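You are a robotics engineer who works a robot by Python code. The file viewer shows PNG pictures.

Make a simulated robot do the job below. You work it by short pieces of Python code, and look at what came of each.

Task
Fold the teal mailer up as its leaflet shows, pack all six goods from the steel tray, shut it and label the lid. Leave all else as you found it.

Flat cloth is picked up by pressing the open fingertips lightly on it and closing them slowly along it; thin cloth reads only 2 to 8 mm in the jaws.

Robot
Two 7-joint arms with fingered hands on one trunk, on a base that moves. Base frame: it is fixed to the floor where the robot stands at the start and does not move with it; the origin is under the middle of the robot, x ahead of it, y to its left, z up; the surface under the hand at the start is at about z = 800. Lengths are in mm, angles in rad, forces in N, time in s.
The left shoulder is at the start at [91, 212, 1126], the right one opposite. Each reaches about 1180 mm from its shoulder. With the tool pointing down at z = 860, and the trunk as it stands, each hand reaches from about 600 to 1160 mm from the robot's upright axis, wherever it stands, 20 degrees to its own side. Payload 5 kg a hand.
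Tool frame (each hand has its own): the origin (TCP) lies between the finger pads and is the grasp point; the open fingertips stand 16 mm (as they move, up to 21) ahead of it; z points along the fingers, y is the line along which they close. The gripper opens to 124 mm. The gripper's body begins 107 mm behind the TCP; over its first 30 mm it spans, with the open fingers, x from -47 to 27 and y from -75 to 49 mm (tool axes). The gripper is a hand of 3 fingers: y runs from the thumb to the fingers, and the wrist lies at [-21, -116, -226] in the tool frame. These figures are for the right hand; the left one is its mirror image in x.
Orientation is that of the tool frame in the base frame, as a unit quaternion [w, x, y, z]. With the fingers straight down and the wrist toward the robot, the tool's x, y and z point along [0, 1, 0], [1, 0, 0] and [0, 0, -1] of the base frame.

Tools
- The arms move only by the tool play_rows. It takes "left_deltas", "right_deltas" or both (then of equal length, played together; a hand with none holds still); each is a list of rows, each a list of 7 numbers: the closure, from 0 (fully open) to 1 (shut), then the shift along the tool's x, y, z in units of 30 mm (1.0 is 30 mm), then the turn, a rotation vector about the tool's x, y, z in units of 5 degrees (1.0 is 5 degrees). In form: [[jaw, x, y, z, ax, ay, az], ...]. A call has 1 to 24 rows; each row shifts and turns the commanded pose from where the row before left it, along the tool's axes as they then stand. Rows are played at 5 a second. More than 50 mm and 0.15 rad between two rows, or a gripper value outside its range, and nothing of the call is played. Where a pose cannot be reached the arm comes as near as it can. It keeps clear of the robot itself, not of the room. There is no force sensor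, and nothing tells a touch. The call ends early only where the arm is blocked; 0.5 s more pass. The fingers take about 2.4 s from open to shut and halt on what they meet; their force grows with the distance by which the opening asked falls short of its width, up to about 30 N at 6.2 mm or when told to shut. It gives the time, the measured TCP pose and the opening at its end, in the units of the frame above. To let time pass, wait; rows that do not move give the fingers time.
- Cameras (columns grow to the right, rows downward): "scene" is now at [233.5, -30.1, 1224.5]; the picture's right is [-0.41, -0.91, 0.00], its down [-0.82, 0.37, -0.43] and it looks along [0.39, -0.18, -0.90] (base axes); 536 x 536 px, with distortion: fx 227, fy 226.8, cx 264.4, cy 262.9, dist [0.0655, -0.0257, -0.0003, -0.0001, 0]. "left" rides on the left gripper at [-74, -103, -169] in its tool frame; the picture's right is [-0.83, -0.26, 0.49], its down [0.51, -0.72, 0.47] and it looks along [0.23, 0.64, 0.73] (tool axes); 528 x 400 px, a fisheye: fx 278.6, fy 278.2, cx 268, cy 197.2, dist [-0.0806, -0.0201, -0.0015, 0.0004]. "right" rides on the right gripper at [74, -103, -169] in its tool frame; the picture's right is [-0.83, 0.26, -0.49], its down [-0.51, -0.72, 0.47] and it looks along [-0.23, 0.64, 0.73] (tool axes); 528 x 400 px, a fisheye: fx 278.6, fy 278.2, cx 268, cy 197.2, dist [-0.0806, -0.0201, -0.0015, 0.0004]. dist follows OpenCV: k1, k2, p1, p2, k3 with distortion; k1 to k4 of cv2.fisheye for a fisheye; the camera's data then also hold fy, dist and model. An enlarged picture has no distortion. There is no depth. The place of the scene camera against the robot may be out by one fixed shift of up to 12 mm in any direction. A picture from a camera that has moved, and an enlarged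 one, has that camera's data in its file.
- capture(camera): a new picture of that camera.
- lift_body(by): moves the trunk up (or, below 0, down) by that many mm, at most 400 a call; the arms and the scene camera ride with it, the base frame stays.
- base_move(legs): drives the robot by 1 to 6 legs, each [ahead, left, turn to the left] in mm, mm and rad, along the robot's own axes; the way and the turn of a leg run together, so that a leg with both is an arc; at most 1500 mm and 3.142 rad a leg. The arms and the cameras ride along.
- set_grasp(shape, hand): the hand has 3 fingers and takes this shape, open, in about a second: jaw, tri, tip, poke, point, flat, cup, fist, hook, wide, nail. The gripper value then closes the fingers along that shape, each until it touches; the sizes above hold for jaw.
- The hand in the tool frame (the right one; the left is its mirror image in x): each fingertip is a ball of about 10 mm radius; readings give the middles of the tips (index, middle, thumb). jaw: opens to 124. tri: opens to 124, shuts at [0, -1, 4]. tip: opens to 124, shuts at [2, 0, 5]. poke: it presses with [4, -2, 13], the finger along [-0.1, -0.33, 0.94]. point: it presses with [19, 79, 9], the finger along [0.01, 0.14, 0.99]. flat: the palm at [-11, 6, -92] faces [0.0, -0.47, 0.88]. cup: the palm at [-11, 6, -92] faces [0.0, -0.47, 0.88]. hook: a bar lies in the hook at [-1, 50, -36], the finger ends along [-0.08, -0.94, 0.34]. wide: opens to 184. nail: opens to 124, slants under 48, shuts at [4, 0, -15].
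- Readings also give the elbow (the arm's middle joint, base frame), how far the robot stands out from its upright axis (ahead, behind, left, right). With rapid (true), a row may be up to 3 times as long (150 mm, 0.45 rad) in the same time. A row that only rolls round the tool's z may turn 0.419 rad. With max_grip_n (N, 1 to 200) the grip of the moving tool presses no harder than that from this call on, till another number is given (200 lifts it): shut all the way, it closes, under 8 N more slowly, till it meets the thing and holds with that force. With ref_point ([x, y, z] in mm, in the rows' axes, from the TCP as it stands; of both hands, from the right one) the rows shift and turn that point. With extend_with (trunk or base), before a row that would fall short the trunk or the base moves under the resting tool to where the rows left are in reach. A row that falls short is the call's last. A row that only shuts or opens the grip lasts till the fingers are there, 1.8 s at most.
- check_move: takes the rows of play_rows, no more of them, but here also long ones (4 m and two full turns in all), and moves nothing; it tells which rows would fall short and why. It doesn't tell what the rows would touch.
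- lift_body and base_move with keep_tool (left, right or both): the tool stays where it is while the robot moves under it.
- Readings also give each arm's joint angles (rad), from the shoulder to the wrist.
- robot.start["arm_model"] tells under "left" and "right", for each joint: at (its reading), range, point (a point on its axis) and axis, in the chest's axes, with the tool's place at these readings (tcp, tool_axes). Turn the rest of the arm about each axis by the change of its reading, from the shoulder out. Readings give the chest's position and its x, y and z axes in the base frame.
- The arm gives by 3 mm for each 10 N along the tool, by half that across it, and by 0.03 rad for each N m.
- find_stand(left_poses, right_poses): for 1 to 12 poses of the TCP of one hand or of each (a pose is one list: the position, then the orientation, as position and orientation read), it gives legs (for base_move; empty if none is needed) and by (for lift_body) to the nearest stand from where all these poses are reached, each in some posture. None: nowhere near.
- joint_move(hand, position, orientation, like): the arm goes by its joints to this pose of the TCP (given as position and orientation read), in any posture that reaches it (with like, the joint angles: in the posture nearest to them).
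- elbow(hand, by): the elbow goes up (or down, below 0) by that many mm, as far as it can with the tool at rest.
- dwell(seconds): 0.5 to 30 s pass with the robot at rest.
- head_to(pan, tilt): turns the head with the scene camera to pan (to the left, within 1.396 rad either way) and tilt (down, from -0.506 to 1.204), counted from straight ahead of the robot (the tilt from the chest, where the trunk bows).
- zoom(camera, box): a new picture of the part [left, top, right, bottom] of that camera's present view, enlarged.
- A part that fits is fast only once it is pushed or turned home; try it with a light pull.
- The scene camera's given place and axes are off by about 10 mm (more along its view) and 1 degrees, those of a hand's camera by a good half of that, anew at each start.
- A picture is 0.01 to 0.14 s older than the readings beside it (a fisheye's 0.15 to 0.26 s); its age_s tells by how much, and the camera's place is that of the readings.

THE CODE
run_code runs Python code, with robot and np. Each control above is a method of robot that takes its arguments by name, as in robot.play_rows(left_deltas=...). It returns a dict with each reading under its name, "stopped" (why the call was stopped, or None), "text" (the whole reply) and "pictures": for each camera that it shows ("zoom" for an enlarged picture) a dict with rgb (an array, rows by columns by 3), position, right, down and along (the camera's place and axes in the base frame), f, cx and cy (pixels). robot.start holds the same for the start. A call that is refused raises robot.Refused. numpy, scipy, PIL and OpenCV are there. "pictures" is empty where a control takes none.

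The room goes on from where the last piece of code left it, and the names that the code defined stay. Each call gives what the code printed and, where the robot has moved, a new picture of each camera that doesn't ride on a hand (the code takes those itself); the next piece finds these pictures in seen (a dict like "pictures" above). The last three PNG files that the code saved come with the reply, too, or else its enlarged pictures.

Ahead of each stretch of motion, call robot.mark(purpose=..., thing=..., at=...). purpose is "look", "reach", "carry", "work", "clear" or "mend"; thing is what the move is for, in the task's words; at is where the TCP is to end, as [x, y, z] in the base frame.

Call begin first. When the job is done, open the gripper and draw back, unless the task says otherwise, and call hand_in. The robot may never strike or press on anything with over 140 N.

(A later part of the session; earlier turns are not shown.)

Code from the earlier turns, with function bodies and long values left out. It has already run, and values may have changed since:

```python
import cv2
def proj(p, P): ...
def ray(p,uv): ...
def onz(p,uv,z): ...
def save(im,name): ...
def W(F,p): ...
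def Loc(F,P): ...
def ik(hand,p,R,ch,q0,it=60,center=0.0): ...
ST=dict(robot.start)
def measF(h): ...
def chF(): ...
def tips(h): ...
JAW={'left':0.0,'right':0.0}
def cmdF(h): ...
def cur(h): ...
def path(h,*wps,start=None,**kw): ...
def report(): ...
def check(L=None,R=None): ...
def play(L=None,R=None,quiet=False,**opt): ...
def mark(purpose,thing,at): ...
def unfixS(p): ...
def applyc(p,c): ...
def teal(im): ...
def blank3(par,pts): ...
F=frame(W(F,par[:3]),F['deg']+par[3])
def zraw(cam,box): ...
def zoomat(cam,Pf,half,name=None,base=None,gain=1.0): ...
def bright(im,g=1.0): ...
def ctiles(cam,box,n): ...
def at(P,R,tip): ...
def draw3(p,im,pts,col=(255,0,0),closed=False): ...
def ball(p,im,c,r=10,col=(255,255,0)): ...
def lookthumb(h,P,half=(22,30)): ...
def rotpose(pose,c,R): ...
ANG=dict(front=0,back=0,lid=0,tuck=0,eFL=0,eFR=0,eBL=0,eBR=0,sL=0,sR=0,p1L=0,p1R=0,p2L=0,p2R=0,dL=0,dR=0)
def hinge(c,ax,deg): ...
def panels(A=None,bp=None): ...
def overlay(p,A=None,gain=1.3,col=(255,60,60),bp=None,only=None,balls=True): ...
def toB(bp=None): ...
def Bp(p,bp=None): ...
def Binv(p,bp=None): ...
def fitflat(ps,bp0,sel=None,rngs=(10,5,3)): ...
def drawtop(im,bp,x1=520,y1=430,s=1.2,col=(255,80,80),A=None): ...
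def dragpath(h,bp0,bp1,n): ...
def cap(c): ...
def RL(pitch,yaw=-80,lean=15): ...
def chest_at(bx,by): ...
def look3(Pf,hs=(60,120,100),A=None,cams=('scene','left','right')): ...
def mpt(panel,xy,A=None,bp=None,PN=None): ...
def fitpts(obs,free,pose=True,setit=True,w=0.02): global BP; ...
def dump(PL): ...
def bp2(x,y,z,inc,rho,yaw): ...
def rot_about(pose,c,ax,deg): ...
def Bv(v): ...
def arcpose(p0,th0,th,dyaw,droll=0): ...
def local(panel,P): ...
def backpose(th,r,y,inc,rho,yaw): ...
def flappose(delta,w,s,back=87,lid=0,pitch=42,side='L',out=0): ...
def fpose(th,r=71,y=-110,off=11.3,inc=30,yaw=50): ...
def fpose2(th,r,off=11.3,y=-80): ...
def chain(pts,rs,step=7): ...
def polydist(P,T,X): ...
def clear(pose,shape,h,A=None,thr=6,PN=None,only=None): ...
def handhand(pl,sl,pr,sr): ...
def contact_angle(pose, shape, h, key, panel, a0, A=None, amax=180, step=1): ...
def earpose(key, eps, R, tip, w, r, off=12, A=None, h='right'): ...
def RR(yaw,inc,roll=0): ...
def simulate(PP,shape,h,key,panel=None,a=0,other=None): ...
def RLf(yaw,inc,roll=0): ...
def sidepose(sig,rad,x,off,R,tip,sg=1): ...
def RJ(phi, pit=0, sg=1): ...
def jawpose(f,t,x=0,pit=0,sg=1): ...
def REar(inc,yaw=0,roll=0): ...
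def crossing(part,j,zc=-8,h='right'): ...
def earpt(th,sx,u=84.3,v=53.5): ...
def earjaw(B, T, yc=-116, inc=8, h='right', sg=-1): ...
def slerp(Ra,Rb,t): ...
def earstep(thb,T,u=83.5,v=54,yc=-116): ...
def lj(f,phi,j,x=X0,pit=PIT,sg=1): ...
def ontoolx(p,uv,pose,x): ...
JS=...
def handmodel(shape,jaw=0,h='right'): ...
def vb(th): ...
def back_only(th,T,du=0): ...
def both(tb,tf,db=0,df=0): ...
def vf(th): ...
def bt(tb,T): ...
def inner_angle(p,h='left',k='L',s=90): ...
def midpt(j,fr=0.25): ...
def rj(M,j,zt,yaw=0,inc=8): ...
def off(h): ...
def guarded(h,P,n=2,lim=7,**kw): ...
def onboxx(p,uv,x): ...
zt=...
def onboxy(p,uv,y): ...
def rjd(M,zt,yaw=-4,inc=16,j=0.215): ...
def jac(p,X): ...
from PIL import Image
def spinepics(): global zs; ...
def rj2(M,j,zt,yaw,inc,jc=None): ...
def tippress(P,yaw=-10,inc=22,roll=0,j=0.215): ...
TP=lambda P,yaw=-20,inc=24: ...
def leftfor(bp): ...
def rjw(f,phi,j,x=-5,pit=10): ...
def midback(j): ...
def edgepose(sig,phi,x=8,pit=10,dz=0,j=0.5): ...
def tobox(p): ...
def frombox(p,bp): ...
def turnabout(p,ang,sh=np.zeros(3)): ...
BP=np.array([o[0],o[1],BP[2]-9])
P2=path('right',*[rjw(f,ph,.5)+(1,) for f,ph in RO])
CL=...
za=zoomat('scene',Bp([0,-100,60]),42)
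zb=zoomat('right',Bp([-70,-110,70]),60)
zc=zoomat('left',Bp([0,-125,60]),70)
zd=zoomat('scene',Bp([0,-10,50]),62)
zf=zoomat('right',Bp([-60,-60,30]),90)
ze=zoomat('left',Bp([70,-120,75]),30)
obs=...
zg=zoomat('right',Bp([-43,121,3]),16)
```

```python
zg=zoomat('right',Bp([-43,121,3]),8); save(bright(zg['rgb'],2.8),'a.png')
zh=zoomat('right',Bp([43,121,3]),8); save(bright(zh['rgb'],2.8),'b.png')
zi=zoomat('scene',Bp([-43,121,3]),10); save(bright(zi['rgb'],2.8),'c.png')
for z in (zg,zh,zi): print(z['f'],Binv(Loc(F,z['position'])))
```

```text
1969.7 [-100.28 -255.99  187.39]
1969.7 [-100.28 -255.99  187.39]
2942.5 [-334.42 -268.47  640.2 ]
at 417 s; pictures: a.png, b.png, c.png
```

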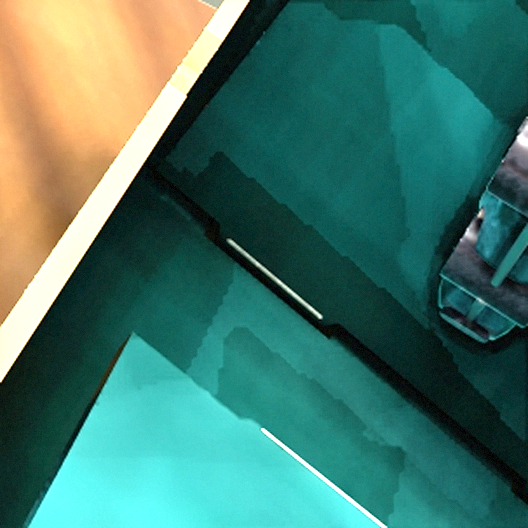

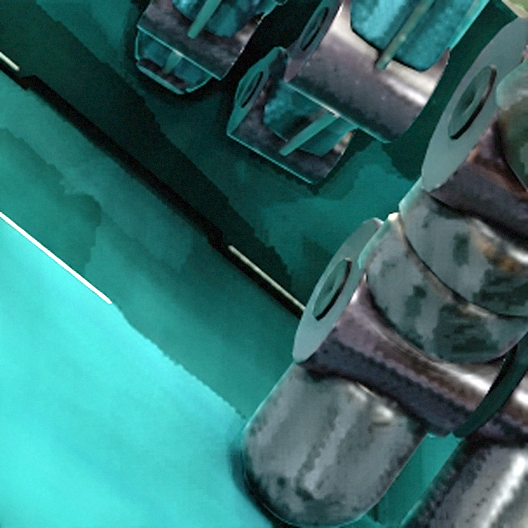

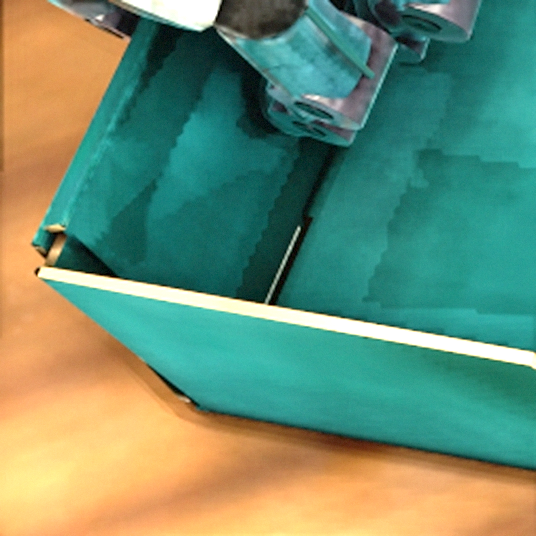

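```python
ANG.update(p1R=55,p2R=50)
P3=[jawpose(f,t,0,10,-1) for f,t in CL[:4]]
P3=path('right',*[p+(1,) for p in P3])
print(check(None,P3)[:20])
mark('work','teal mailer: press the right inner wall out against the ears',P3[-1][0])
guarded('right',P3,2,lim=6,max_grip_n=14)
za=zoomat('scene',Bp([0,-100,60]),42); save(bright(za['rgb'],2),'a.png')
zb=zoomat('right',Bp([-70,-118,75]),45); save(bright(zb['rgb'],1.8),'b.png')
zc=zoomat('left',Bp([0,-125,60]),70); save(bright(zc['rgb'],1.8),'c.png')
report()
```

```text
every row is in reach
right fingertips at the last pose, as now bent (base frame): [[405.0, -21.0, 849.0], [420.0, -40.0, 853.0], [345.0, -79.0, 854.0]]
every row is in reac
Traceback (most recent call last):
  File "code217", line 6, in <module>
    guarded('right',P3,2,lim=6,max_grip_n=14)
    ~~~~~~~^^^^^^^^^^^^^^^^^^^^^^^^^^^^^^^^^^
  File "code145", line 6, in guarded
    play(**{('L' if h=='left' else 'R'):P[i:i+n]},quiet=True,**kw)
    ~~~~^^^^^^^^^^^^^^^^^^^^^^^^^^^^^^^^^^^^^^^^^^^^^^^^^^^^^^^^^^
  File "code19", line 52, in play
    assert np.linalg.norm(rows[:,1:4],axis=1).max()*30<=50 and np.radians(np.linalg.norm(rows[:,4:6] if 0 else rows[:,4:7],axis=1).max()*5)<=0.1495 or opt.pop('nocheck',False),(h,np.linalg.norm(rows[:,1:4],axis=1).max()*30,np.radians(np.linalg.norm(rows[:,4:7],axis=1).max()*5))
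           ^^^^^^^^^^^^^^^^^^^^^^^^^^^^^^^^^^^^^^^^^^^^^^^^^^^^^^^^^^^^^^^^^^^^^^^^^^^^^^^^^^^^^^^^^^^^^^^^^^^^^^^^^^^^^^^^^^^^^^^^^^^^^^^^^^^^^^^^^^^^^^^^^^^^^^^^^^^^^^^^^^^^
AssertionError: ('right', np.float64(7.132584169656775), np.float64(0.16292005813279603))
at 417 s; pictures: scene
```

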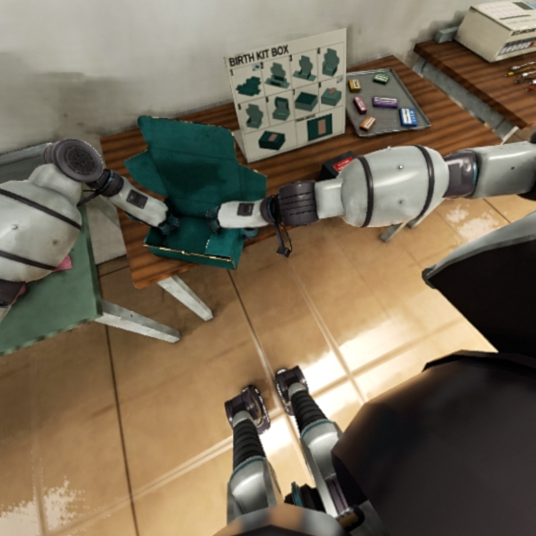

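```python
P3=[jawpose(f,t,0,10,-1) for f,t in CL[:4]]
P3=path('right',P3[0]+(2,),*[p+(1,) for p in P3[1:]])
mark('work','teal mailer: press the right inner wall out against the ears',P3[-1][0])
guarded('right',P3,3,lim=6,max_grip_n=14)
za=zoomat('scene',Bp([0,-100,60]),42); save(bright(za['rgb'],2),'a.png')
zb=zoomat('right',Bp([-70,-118,75]),45); save(bright(zb['rgb'],1.8),'b.png')
zc=zoomat('left',Bp([0,-125,60]),70); save(bright(zc['rgb'],1.8),'c.png')
report()
```

```text
TEXT: ["right joints allow a turn about the tool's z of: [1.571, -4.363]"]
3 off [-0.5 -0.6  1.9] w 53.0 [[-8.0, -69.0, 60.0], [15.0, -69.0, 64.0], [-0.0, -141.0, 57.0]]
TEXT: ["right joints allow a turn about the tool's z of: [2.618, -4.014]"]
6 off [-1.6 -0.5  0.7] w 41.3 [[-9.0, -82.0, 47.0], [15.0, -84.0, 52.0], [-2.0, -140.0, 52.0]]
left at [-50.49 149.33  44.65] off [ 1.48 -0.94 -1.07] rot off [-0.35  0.18  0.09] w 8.6 q [ 1.04  0.6  -0.89  1.66  1.36 -1.51 -1.49] elb [-360.  506.  245.]
   tips [[-64.3, 143.7, 37.6], [-46.3, 128.4, 41.7], [-44.2, 157.6, 43.5]]
right at [-184.96  -46.58   54.05] off [-1.57 -0.5   0.66] rot off [-0.    0.2  -0.05] w 41.3 q [ 1.29  0.96 -1.54  2.24  0.6  -0.91  0.47] elb [-401. -541.  365.]
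   tips [[-173.3, -17.8, 47.0], [-154.8, -33.0, 52.5], [-200.5, -69.8, 52.1]]
at 420 s; pictures: scene, a.png, b.png, c.png
```

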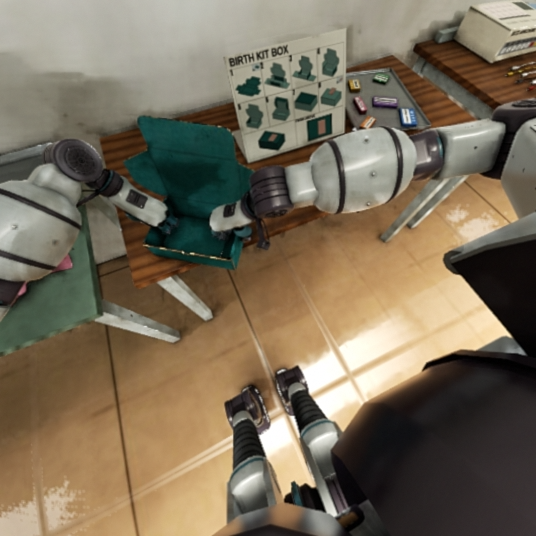

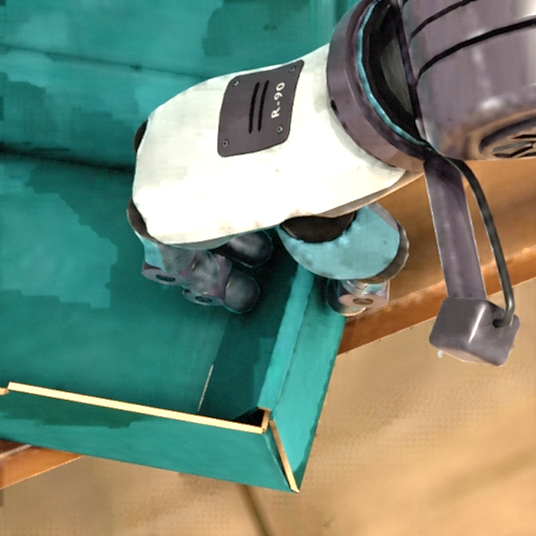

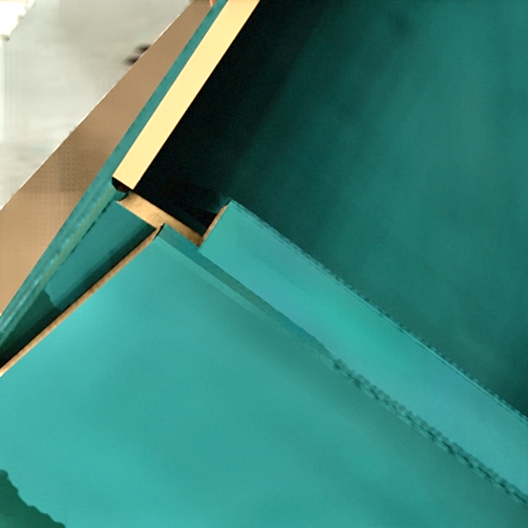

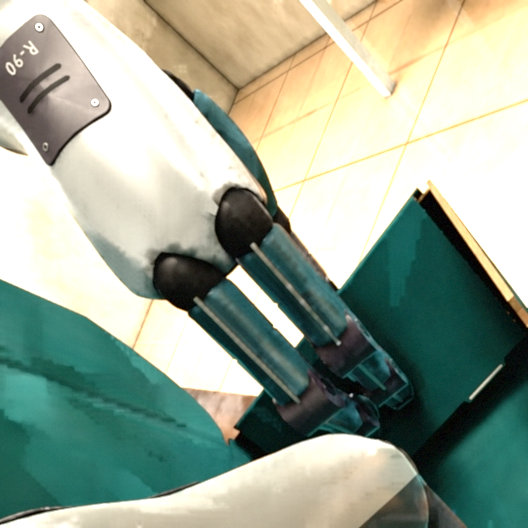

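```python
P4=[jawpose(f,t,0,10,-1) for f,t in CL[4:]]
P4=path('right',P4[0]+(2,),*[p+(1,) for p in P4[1:]])
guarded('right',P4,3,lim=6,max_grip_n=14)
za=zoomat('scene',Bp([0,-100,60]),42); save(bright(za['rgb'],2),'a.png')
zb=zoomat('right',Bp([-70,-118,75]),45); save(bright(zb['rgb'],1.8),'b.png')
zc=zoomat('left',Bp([-20,-125,30]),45); save(bright(zc['rgb'],2.2),'c.png')
report()
```

```text
TEXT: ["right joints allow a turn about the tool's z of: [1.396, -3.84]"]
3 off [-0.6 -1.2  1.4] w 26.7 [[-9.0, -102.0, 41.0], [15.0, -100.0, 46.0], [-0.0, -138.0, 51.0]]
TEXT: ["right joints allow a turn about the tool's z of: [1.396, -3.84]"]
6 off [-0.7 -0.2  4.5] w 20.9 [[-9.0, -109.0, 41.0], [15.0, -109.0, 46.0], [-1.0, -140.0, 48.0]]
left at [-51.32 150.76  45.75] off [0.65 0.48 0.03] rot off [-0.35  0.18  0.09] w 8.5 q [ 1.04  0.6  -0.89  1.66  1.36 -1.51 -1.49] elb [-361.  504.  242.]
   tips [[-65.2, 145.2, 38.7], [-45.9, 131.7, 42.2], [-44.5, 157.9, 45.7]]
right at [-191.53  -56.85   48.35] off [-0.74 -0.17  4.52] rot off [ 0.04  0.07 -0.23] w 20.9 q [ 1.32  0.93 -1.56  2.23  0.68 -1.03  0.43] elb [-387. -528.  364.]
   tips [[-188.7, -39.4, 40.6], [-168.6, -53.4, 46.2], [-199.5, -69.6, 47.7]]
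at 422 s; pictures: scene, a.png, b.png, c.png
```

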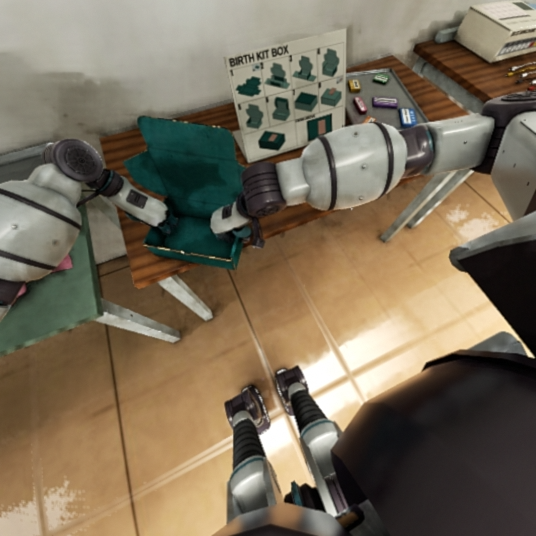

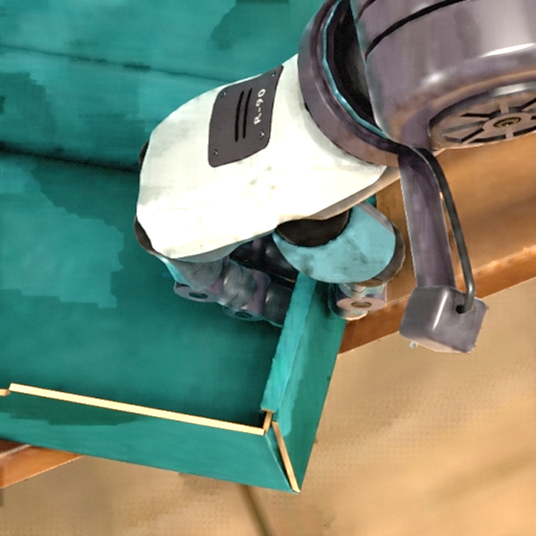

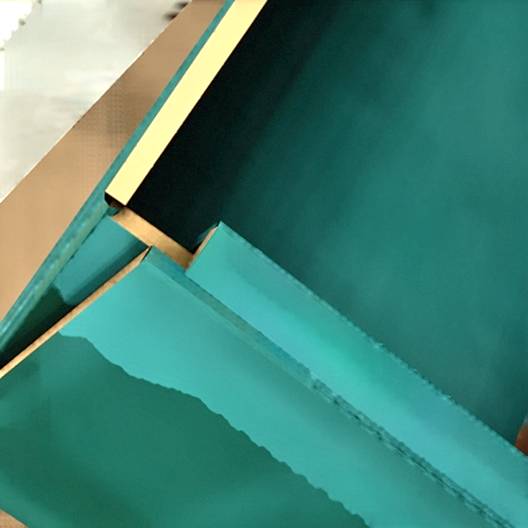

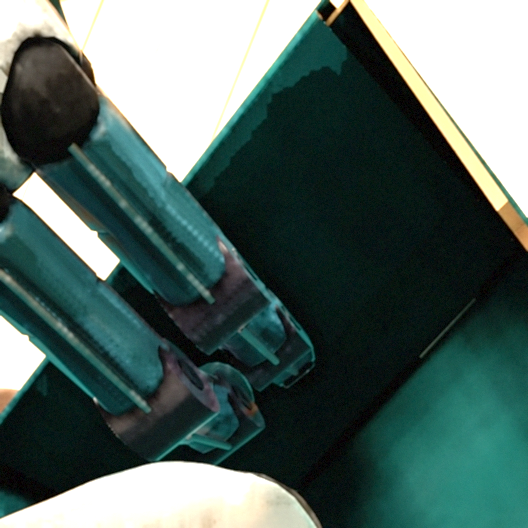

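```python
p0=cur('right'); print(p0[2])
pf=jawpose((114,35),(135.5,38),0,10,-1); 
P5=path('right',(pf[0],pf[1],1.0,3),(None,None,1.0,2))
play(R=P5,max_grip_n=25)
print([Binv(t).round(1) for t in tips('right')])
za=zoomat('scene',Bp([0,-100,60]),42); save(bright(za['rgb'],2),'a.png')
zb=zoomat('right',Bp([-70,-118,75]),45); save(bright(zb['rgb'],1.8),'b.png')
zc=zoomat('left',Bp([-20,-125,30]),45); save(bright(zc['rgb'],2.6),'c.png')
```

```text
0.9112239186093788
TEXT: ["right joints allow a turn about the tool's z of: [1.396, -3.84]"]
t 423.6
left at [-50.96 150.96  45.85] off [1.   0.69 0.13] rot off [-0.26  0.05  0.09] w 8.4 q [ 1.04  0.6  -0.89  1.66  1.36 -1.51 -1.49] elb [-361.  504.  242.]
   tips [[-64.8, 145.4, 38.7], [-45.5, 132.0, 42.3], [-44.4, 159.3, 45.9]]
right at [-191.68  -58.46   47.65] off [-1.04 -1.99  4.32] rot off [ 0.12  0.02 -0.23] w 14.6 q [ 1.32  0.93 -1.56  2.23  0.68 -1.03  0.43] elb [-390. -531.  365.]
   tips [[-191.5, -44.7, 41.9], [-171.3, -56.3, 46.7], [-198.9, -68.1, 48.5]]
[array([  -8.7, -114.7,   41.9]), array([  14.6, -112.6,   46.7]), array([  -1.3, -138. ,   48.5])]
at 424 s; pictures: scene, a.png, b.png, c.png
```

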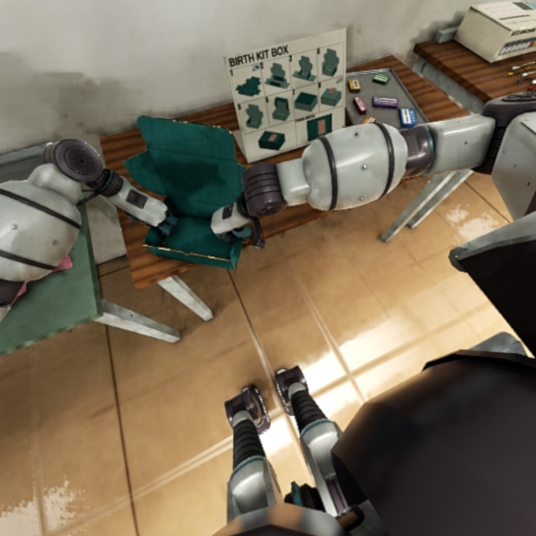

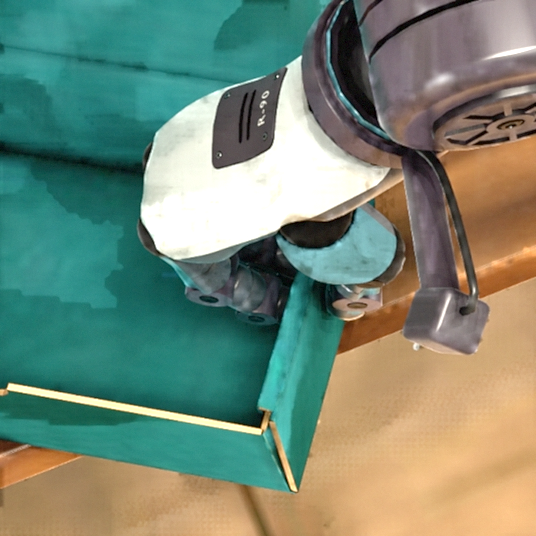

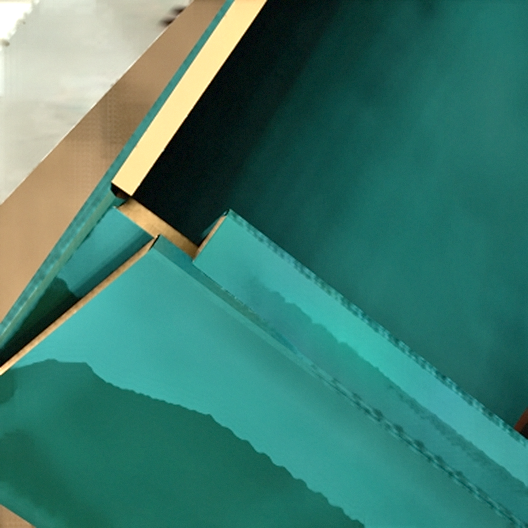

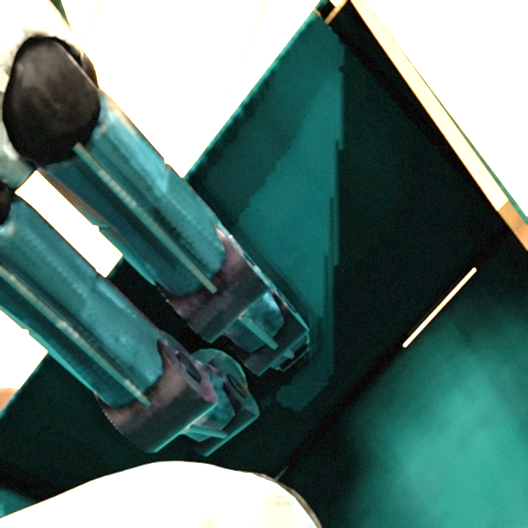

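```python
zg=zoomat('left',Bp([-43,-121,3]),16); save(bright(zg['rgb'],5),'a.png')
zh=zoomat('right',Bp([-80,-124,82]),16); save(bright(zh['rgb'],1.8),'b.png')
zi=zoomat('scene',Bp([-70,-121,70]),16); save(bright(zi['rgb'],2.2),'c.png')
for uv in ((404,346),(475,270)):
    print([Binv(Loc(F,onz(zc,uv,F[2]+z) if 0 else zc['position']+ray(zc,uv)*((W(F,[0,0,z])[2]-zc['position'][2])/ray(zc,uv)[2]))).round(1) for z in (-1,1,3)])
print(Binv(Loc(F,zc['position'])))
```

```text
[array([ -33.1, -118.8,   -1. ]), array([ -33.7, -115.9,    1. ]), array([ -34.4, -113. ,    3. ])]
[array([ -65.8, -118. ,   -1. ]), array([ -66.2, -115.1,    1. ]), array([ -66.6, -112.2,    3. ])]
[-108.07  202.34  220.56]
at 424 s; pictures: a.png, b.png, c.png
```

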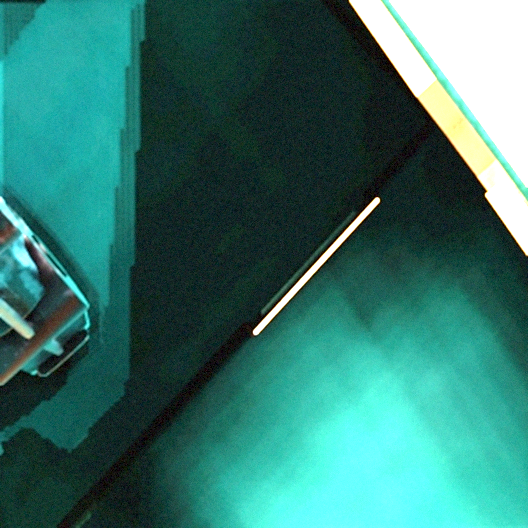

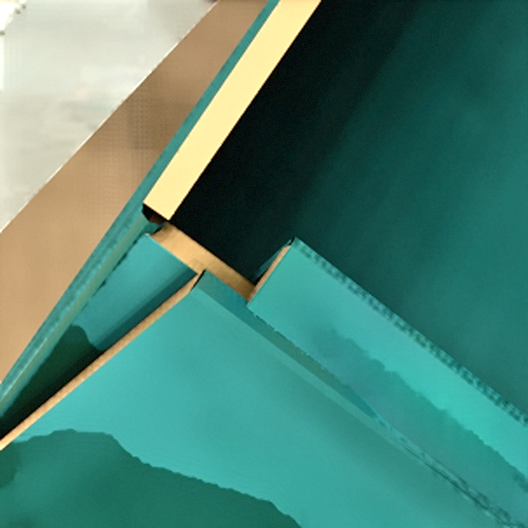

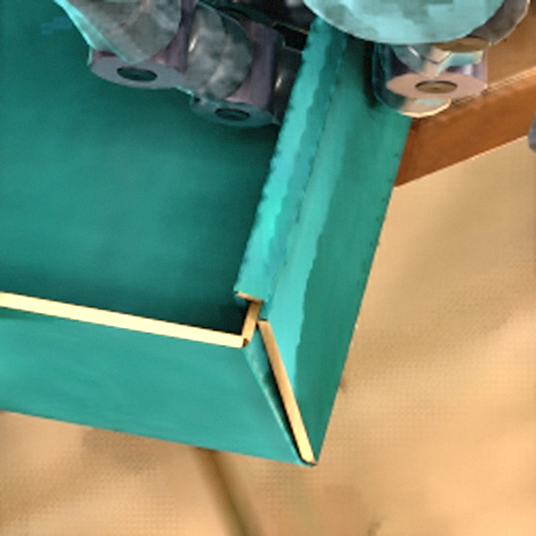

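```python
ANG.update(sR=90,p1R=86,p2R=94)
def rigid(pose,bp0,bp1,dz=0):
    R0,t0=toB(bp0); R1,t1=toB(bp1); Q=R1@R0.T
    return (Q@(pose[0]-t0)+t1+[0,0,dz],Q@pose[1],pose[2])
BP0=np.array(BP); BP1=np.array([-70,40,0.])
cl,cr=cur('left'),cur('right')
cr=(cr[0]+[-0.5,-1.2,3.5],cr[1],cr[2])
n=10; PL=[];PR=[]
for i in range(1,n+1):
    t=i/n; s=0.4*t+0.6*t*t*(3-2*t); bp=BP0+(BP1-BP0)*s; dz=min(5,5*i/2,5*(n-i)/2)
    PL.append(rigid(cl,BP0,bp,dz)); PR.append(rigid(cr,BP0,bp,dz))
check(PL,PR)
for i in (0,4,9):
    print(PL[i][0].round(),PR[i][0].round(),{k:v for k,v in clear(PR[i],'jaw','right',thr=30).items() if k.split('-')[1] in('leaflet','disp','table')},{k:v for k,v in clear(PL[i],'jaw','left',thr=30).items() if k.split('-')[1] in('tub','green','table')})
```

```text
every row is in reach
left fingertips at the last pose, as now bent (base frame): [[530.0, 111.0, 840.0], [552.0, 104.0, 844.0], [545.0, 131.0, 848.0]]
right fingertips at the last pose, as now bent (base frame): [[470.0, -109.0, 843.0], [493.0, -114.0, 848.0], [471.0, -133.0, 850.0]]
[-53. 152.  48.] [-185.  -60.   49.] {} {}
[-62. 163.  51.] [-133.  -77.   52.] {} {}
[-76. 165.  46.] [-71. -85.  47.] {} {}
at 424 s; pictures: scene
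```

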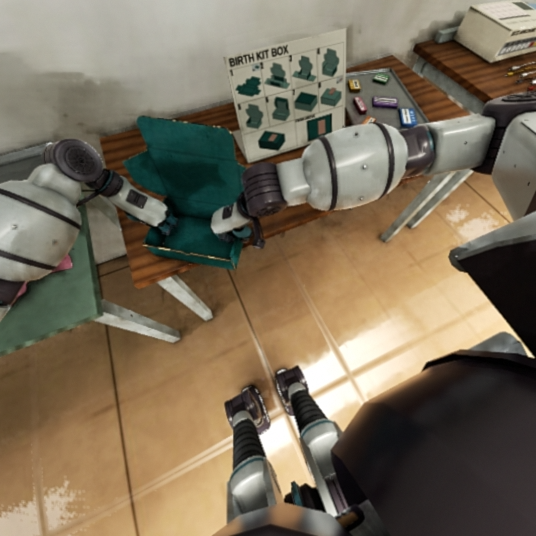

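```python
ch=chF(); ok=True
for h,P in (('left',PL),('right',PR)):
    q=np.array(ST[h+'_joint angles'])
    for p in P:
        q,e,m,J=ik(h,p[0],p[1],ch,q)
    print(h,q.round(2),round(e,1),round(m,2),J[3].round())
    ok&=e<2
if ok:
    mark('carry','teal mailer: set it squarely on the table',PR[-1][0])
    play(PL,PR)
    BP=BP1.copy()
    za=zoomat('scene',Bp([0,0,50]),62); save(overlay(za,gain=2),'a.png')
    zb=cap('right'); save(overlay(zb,gain=1.5),'b.png')
    zc=cap('left'); save(overlay(zc,gain=1.5),'c.png')
```

```text
left [ 0.91  0.68 -0.81  1.85  1.12 -1.34 -0.86] 0.0 0.66 [-411.  537.  223.]
right [ 1.53  0.87 -1.65  1.84  1.45 -0.8  -0.72] 0.0 0.67 [-341. -510.  414.]
TEXT: ["left joints allow a turn about the tool's z of: [2.967, -3.491]", "right joints allow a turn about the tool's z of: [2.443, -2.967]"]
t 426.3
left at [-74.97 164.54  45.25] off [ 0.93 -0.56 -0.47] rot off [-0.35  0.02 -0.07] w 8.2 q [ 0.9   0.68 -0.8   1.85  1.12 -1.34 -0.86] elb [-412.  536.  221.]
   tips [[-83.2, 152.1, 38.2], [-60.2, 151.0, 40.7], [-74.2, 174.6, 45.0]]
right at [-72.69 -86.31  49.15] off [-1.75 -1.24  2.32] rot off [ 0.18  0.27 -0.26] w 8.5 q [ 1.53  0.88 -1.66  1.84  1.47 -0.8  -0.72] elb [-340. -518.  416.]
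   tips [[-79.5, -74.5, 42.2], [-56.7, -75.1, 47.1], [-73.3, -99.7, 47.8]]
at 426 s; pictures: scene, a.png, b.png, c.png
```

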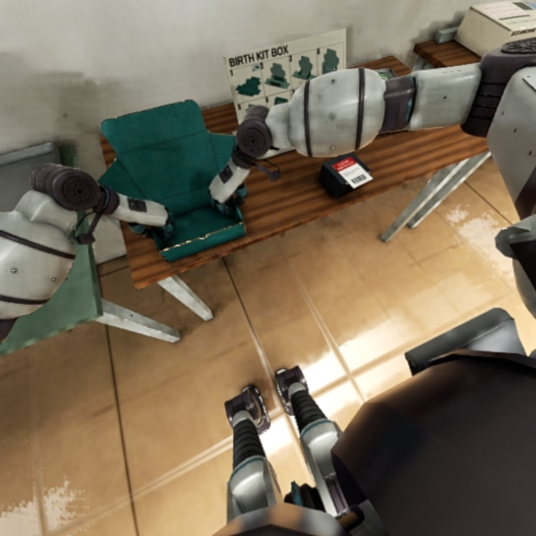

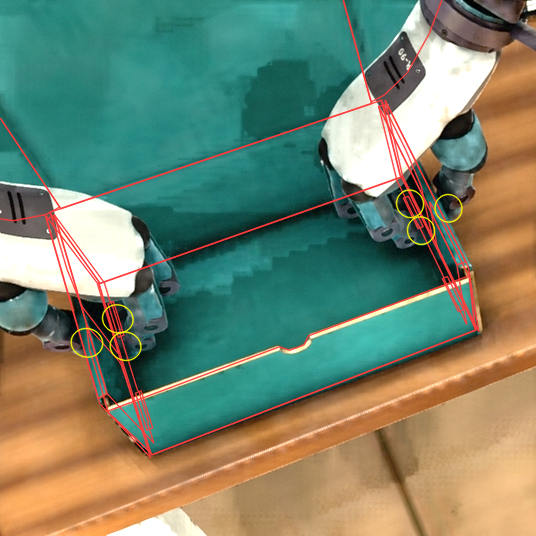

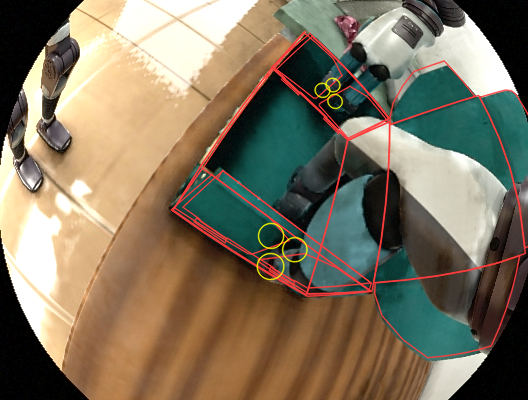

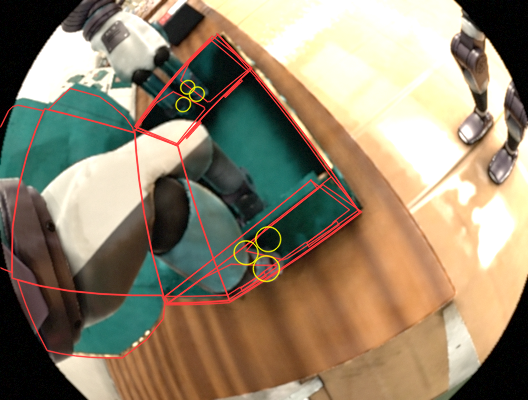

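```python
def tabpics(g=3.5):
    global zt
    zt=[zoomat('right',Bp([-43,121,3]),16),zoomat('right',Bp([43,121,3]),16),zoomat('left',Bp([-43,-121,3]),16),zoomat('left',Bp([43,-121,3]),16)]
    ims=[]
    for z,P in zip(zt,([-43,121,3],[43,121,3],[-43,-121,3],[43,-121,3])):
        u=proj(z,W(F,Bp(P))).astype(int); u=np.clip(u,130,398)
        c=z['rgb'][u[1]-130:u[1]+130,u[0]-130:u[0]+130]
        gg=min(8,110/max(8,np.median(c[...,1])))
        ims.append(np.array(Image.fromarray(bright(c,gg)).resize((520,520),Image.BICUBIC)))
    save(np.vstack([np.hstack(ims[:2]),np.hstack(ims[2:])]),'a.png')
tabpics()
```

```text
at 426 s; pictures: a.png
```

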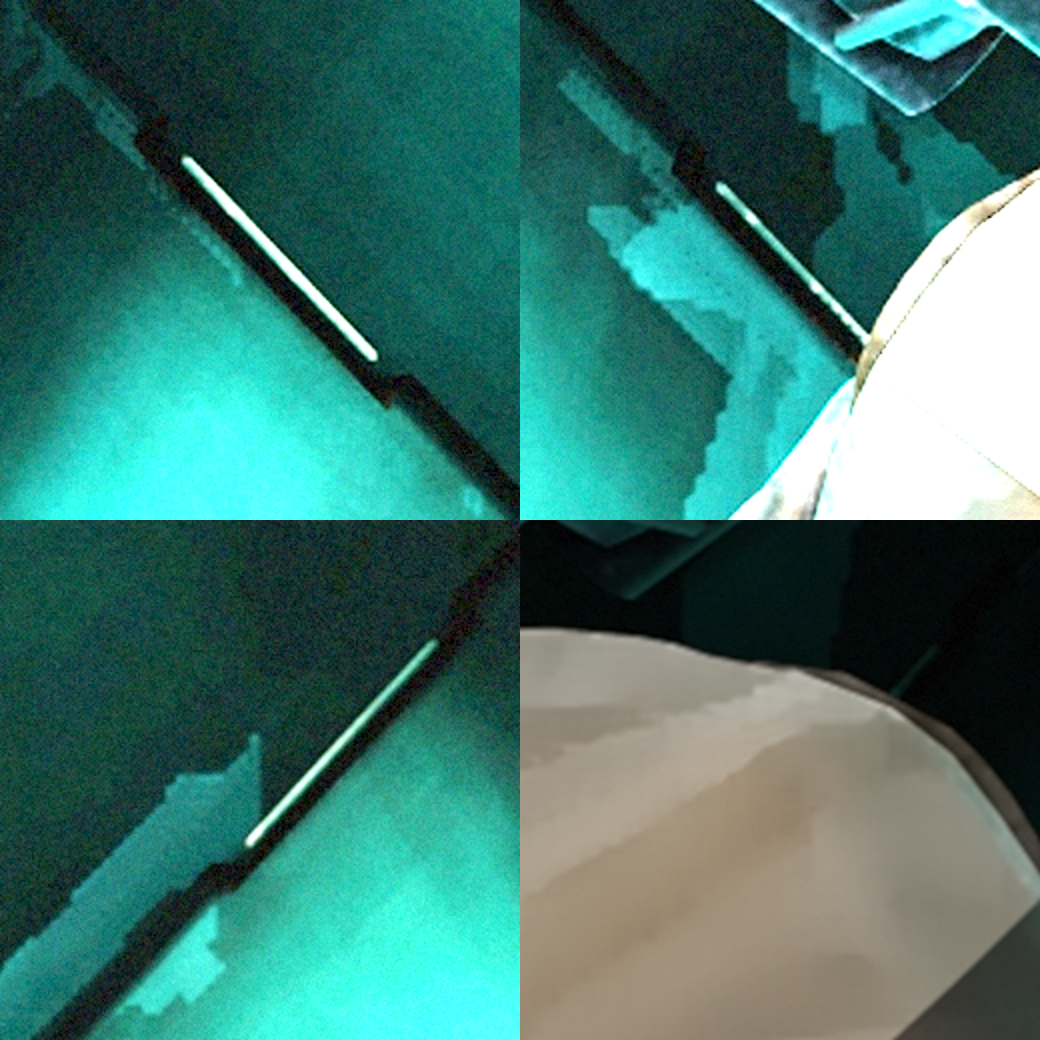

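```python
mark('work','teal mailer: check that the left tabs hold',cur('left')[0])
play(L=path('left',(None,None,0.86,2),(None,None,0.86,1)),max_grip_n=25)
print([Binv(t).round(1) for t in tips('left')])
tabpics()
zb=zoomat('right',Bp([0,121,40]),45); save(bright(zb['rgb'],3),'b.png')
```

```text
TEXT: ["left joints allow a turn about the tool's z of: [2.967, -3.491]"]
t 428.0
left at [-75.6  163.84  45.95] off [ 0.3  -1.27  0.23] rot off [-0.11 -0.06 -0.06] w 18.5 q [ 0.91  0.68 -0.81  1.85  1.12 -1.34 -0.86] elb [-413.  538.  224.]
   tips [[-84.1, 145.5, 37.0], [-59.1, 145.1, 41.0], [-74.5, 179.7, 46.3]]
right at [-72.37 -86.32  49.15] off [-1.43 -1.25  2.32] rot off [ 0.29  0.29 -0.25] w 8.4 q [ 1.53  0.88 -1.66  1.84  1.46 -0.8  -0.72] elb [-340. -518.  416.]
   tips [[-80.2, -75.4, 41.6], [-56.4, -75.2, 47.1], [-71.3, -98.3, 48.2]]
[array([-14.1, 105.5,  37. ]), array([ 10.9, 105.1,  41. ]), array([ -4.5, 139.7,  46.3])]
at 428 s; pictures: scene, a.png, b.png
```

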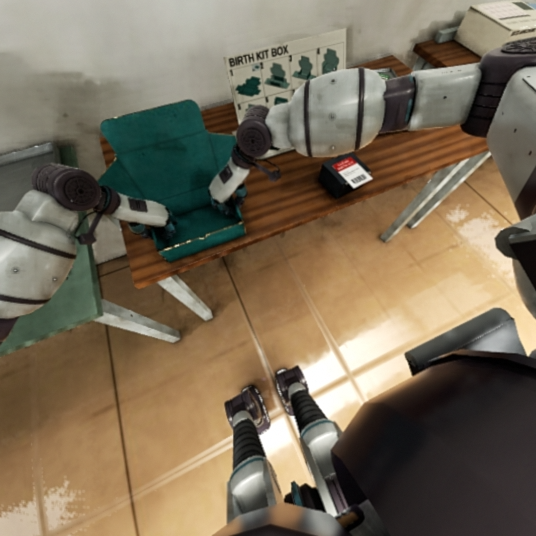

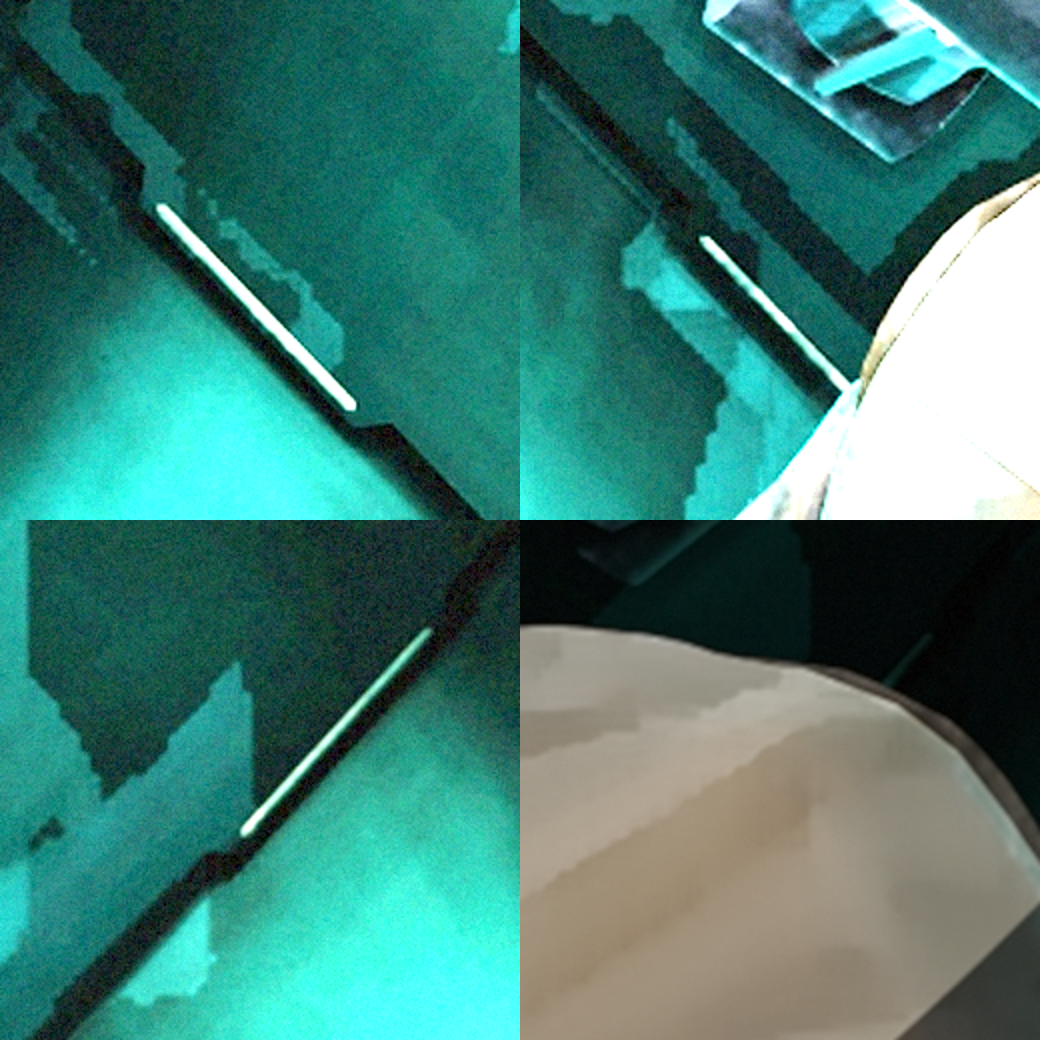

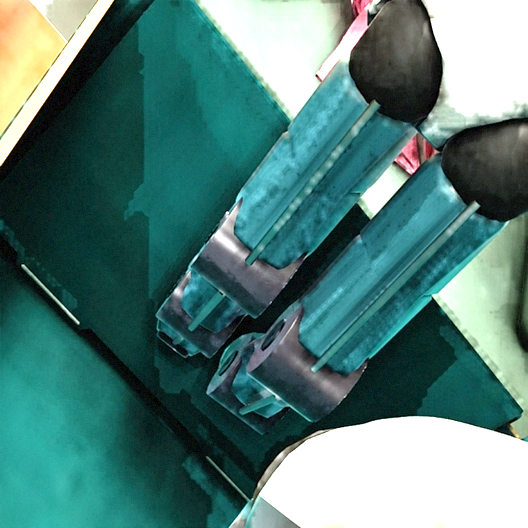

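```python
def crops(items,half=90,out=520,name='a.png',cols=2):
    ims=[]; zz=[]
    for cam,P,g in items:
        z=zoomat(cam,Bp(P),16); zz.append(z)
        u=proj(z,W(F,Bp(P))).astype(int); u=np.clip(u,half,z['rgb'].shape[0]-half)
        c=z['rgb'][u[1]-half:u[1]+half,u[0]-half:u[0]+half]; z['crop']=(u[0]-half,u[1]-half,out/(2*half))
        ims.append(np.array(Image.fromarray(bright(c,g)).resize((out,out),Image.BICUBIC)))
    while len(ims)%cols: ims.append(ims[0]*0)
    save(np.vstack([np.hstack(ims[i:i+cols]) for i in range(0,len(ims),cols)]),name); return zz
zz=crops([('right',[-80,123,82],2.5),('right',[80,123,82],2.5),('left',[-80,-123,82],2.5),('left',[80,-123,82],2.5)],60)
zy=crops([('left',[-80,123,82],1.8),('right',[-80,-123,82],1.8),('left',[80,123,82],1.8),('right',[80,-123,82],1.8)],130,name='b.png')
zx=crops([('scene',[-80,123,82],1.8),('scene',[-80,-123,82],1.8)],40,name='c.png')
for z in (zz[0],zz[2],zx[0]): print(Binv(Loc(F,z['position'])))
```

```text
[-106.86 -211.51  216.29]
[-107.45  199.03  220.56]
[-477.71  -24.59  640.9 ]
at 428 s; pictures: a.png, b.png, c.png
```

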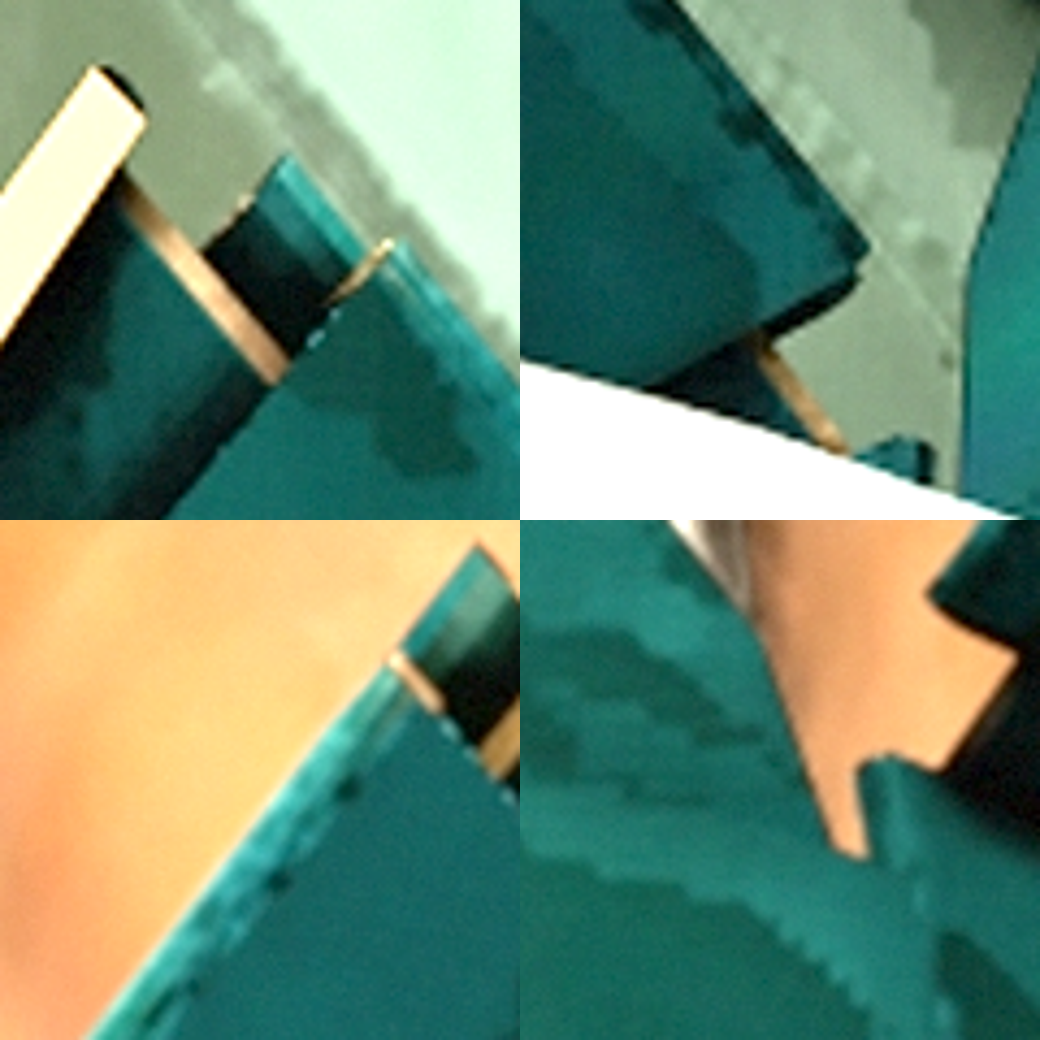

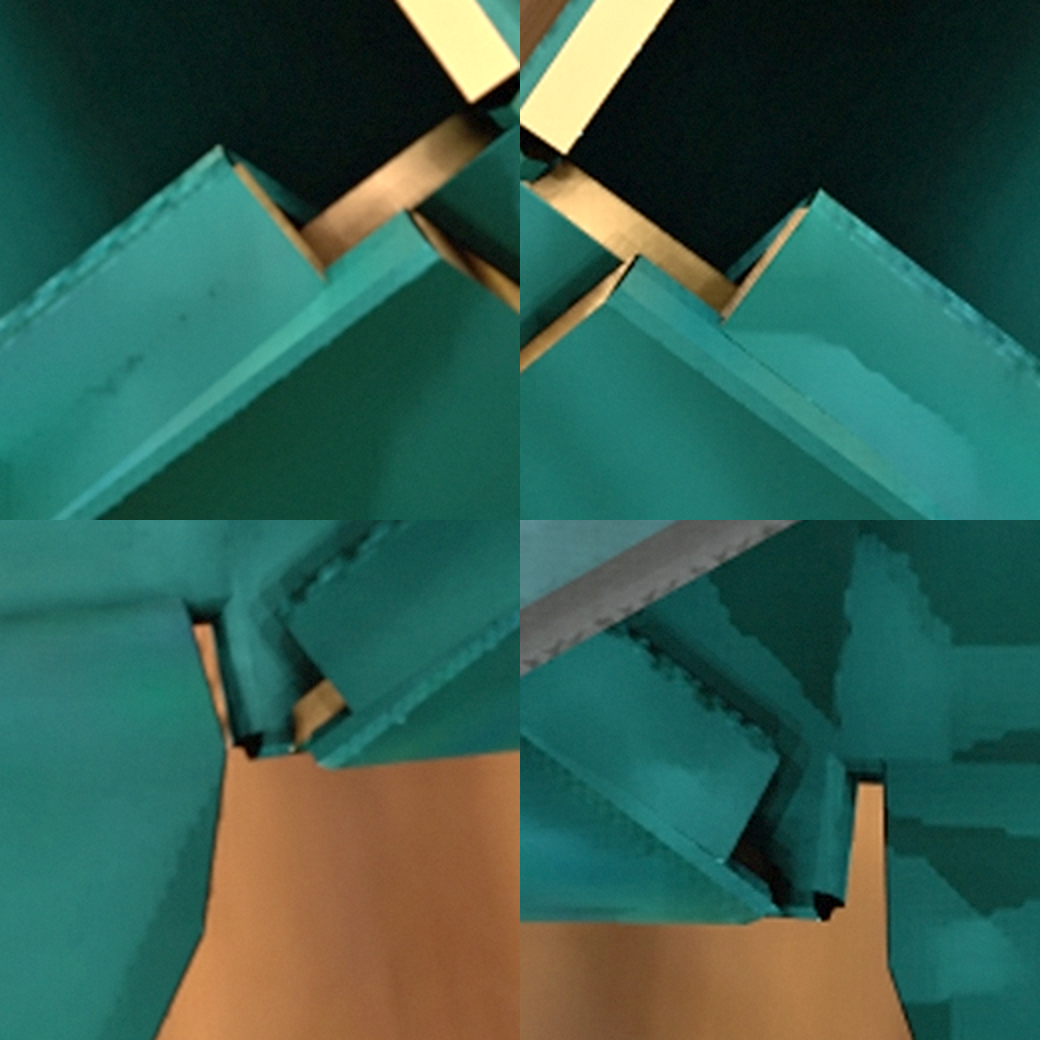

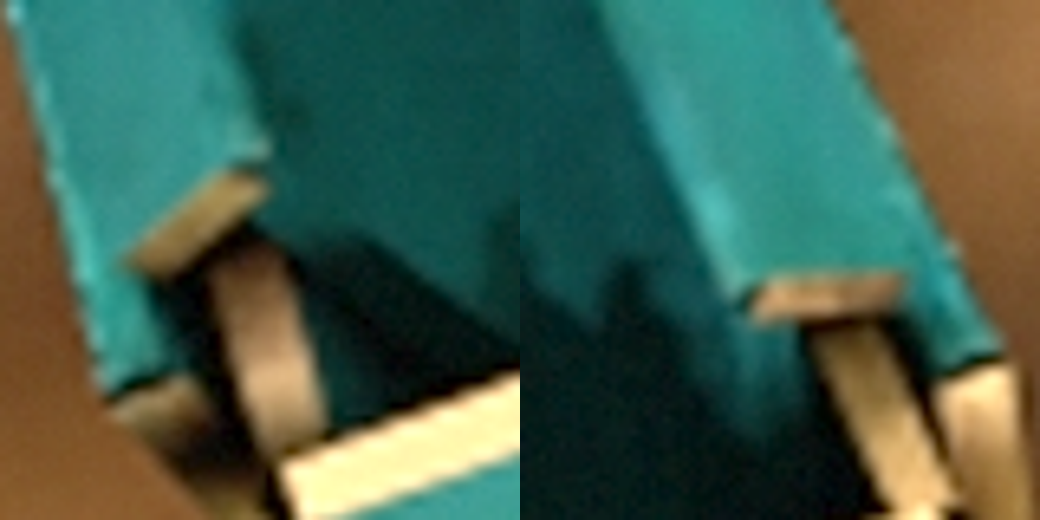

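```python
def handov(z,h,gain=1.5,parts=None):
    im=bright(z['rgb'],gain).copy(); p,R=measF(h); M=handmodel('jaw',min(JAW[h],0.955),h)
    for k,S in M.items():
        if parts and k not in parts: continue
        for s in S[::2]:
            X=W(F,p+R@s[:3]); d=(X-z['position'])@z['along']
            if d>20:
                u=proj(z,X); cv2.circle(im,(int(u[0]),int(u[1])),int(s[3]*z['f']/np.linalg.norm(X-z['position'])),(255,255,0),1)
    return im
print({k:v.shape for k,v in handmodel('jaw',0.95,'right').items()}); print(JS)
p,R=measF('right')
z1=zoomat('scene',p+R@[0,0,-70],30); save(np.hstack([bright(z1['rgb'],1.5),handov(z1,'right',parts=['idx','mid','th','palm'])]),'a.png')
p,R=measF('left')
z2=zoomat('scene',p+R@[0,0,-70],30); save(np.hstack([bright(z2['rgb'],1.5),handov(z2,'left',parts=['idx','mid','th','palm'])]),'b.png')
z3=zoomat('left',p+R@[0,0,-80],130); save(np.hstack([bright(z3['rgb'],1.5),handov(z3,'left',parts=['idx','mid','th','palm'])]),'c.png')
```

```text
{'idx': (16, 4), 'mid': (19, 4), 'th': (18, 4), 'palm': (21, 4), 'wrist': (6, 4), 'cam': (1, 4)}
{'idx': [[(9, 72, 5), (10, 68, -14), (10, 61, -43), (11, 38, -95)], [(8, 40.5, 5), (9, 49, -11.6), (10, 52, -42), (11, 38, -95)], [(8, 10, 5), (9, 23, -10), (10, 35.5, -40), (11, 38, -95)]], 'mid': [[(-16, 71, 5), (-15, 82, -12), (-15, 80, -46), (-13, 46, -98)], [(-16, 40.5, 5), (-15, 58, -7), (-15, 67, -42), (-13, 46, -98)], [(-16, 10, 5), (-15, 30, -5), (-15, 48, -37), (-13, 46, -98)]], 'th': [[(0, -73, 3), (0, -69, -21), (0, -58, -58), (0, -35, -108)], [(0, -42, 4), (0, -50, -20), (0, -50, -59), (0, -35, -108)], [(0, -11, 4), (0, -21.5, -19), (0, -35, -55), (0, -35, -108)]]}
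at 428 s; pictures: a.png, b.png, c.png
```

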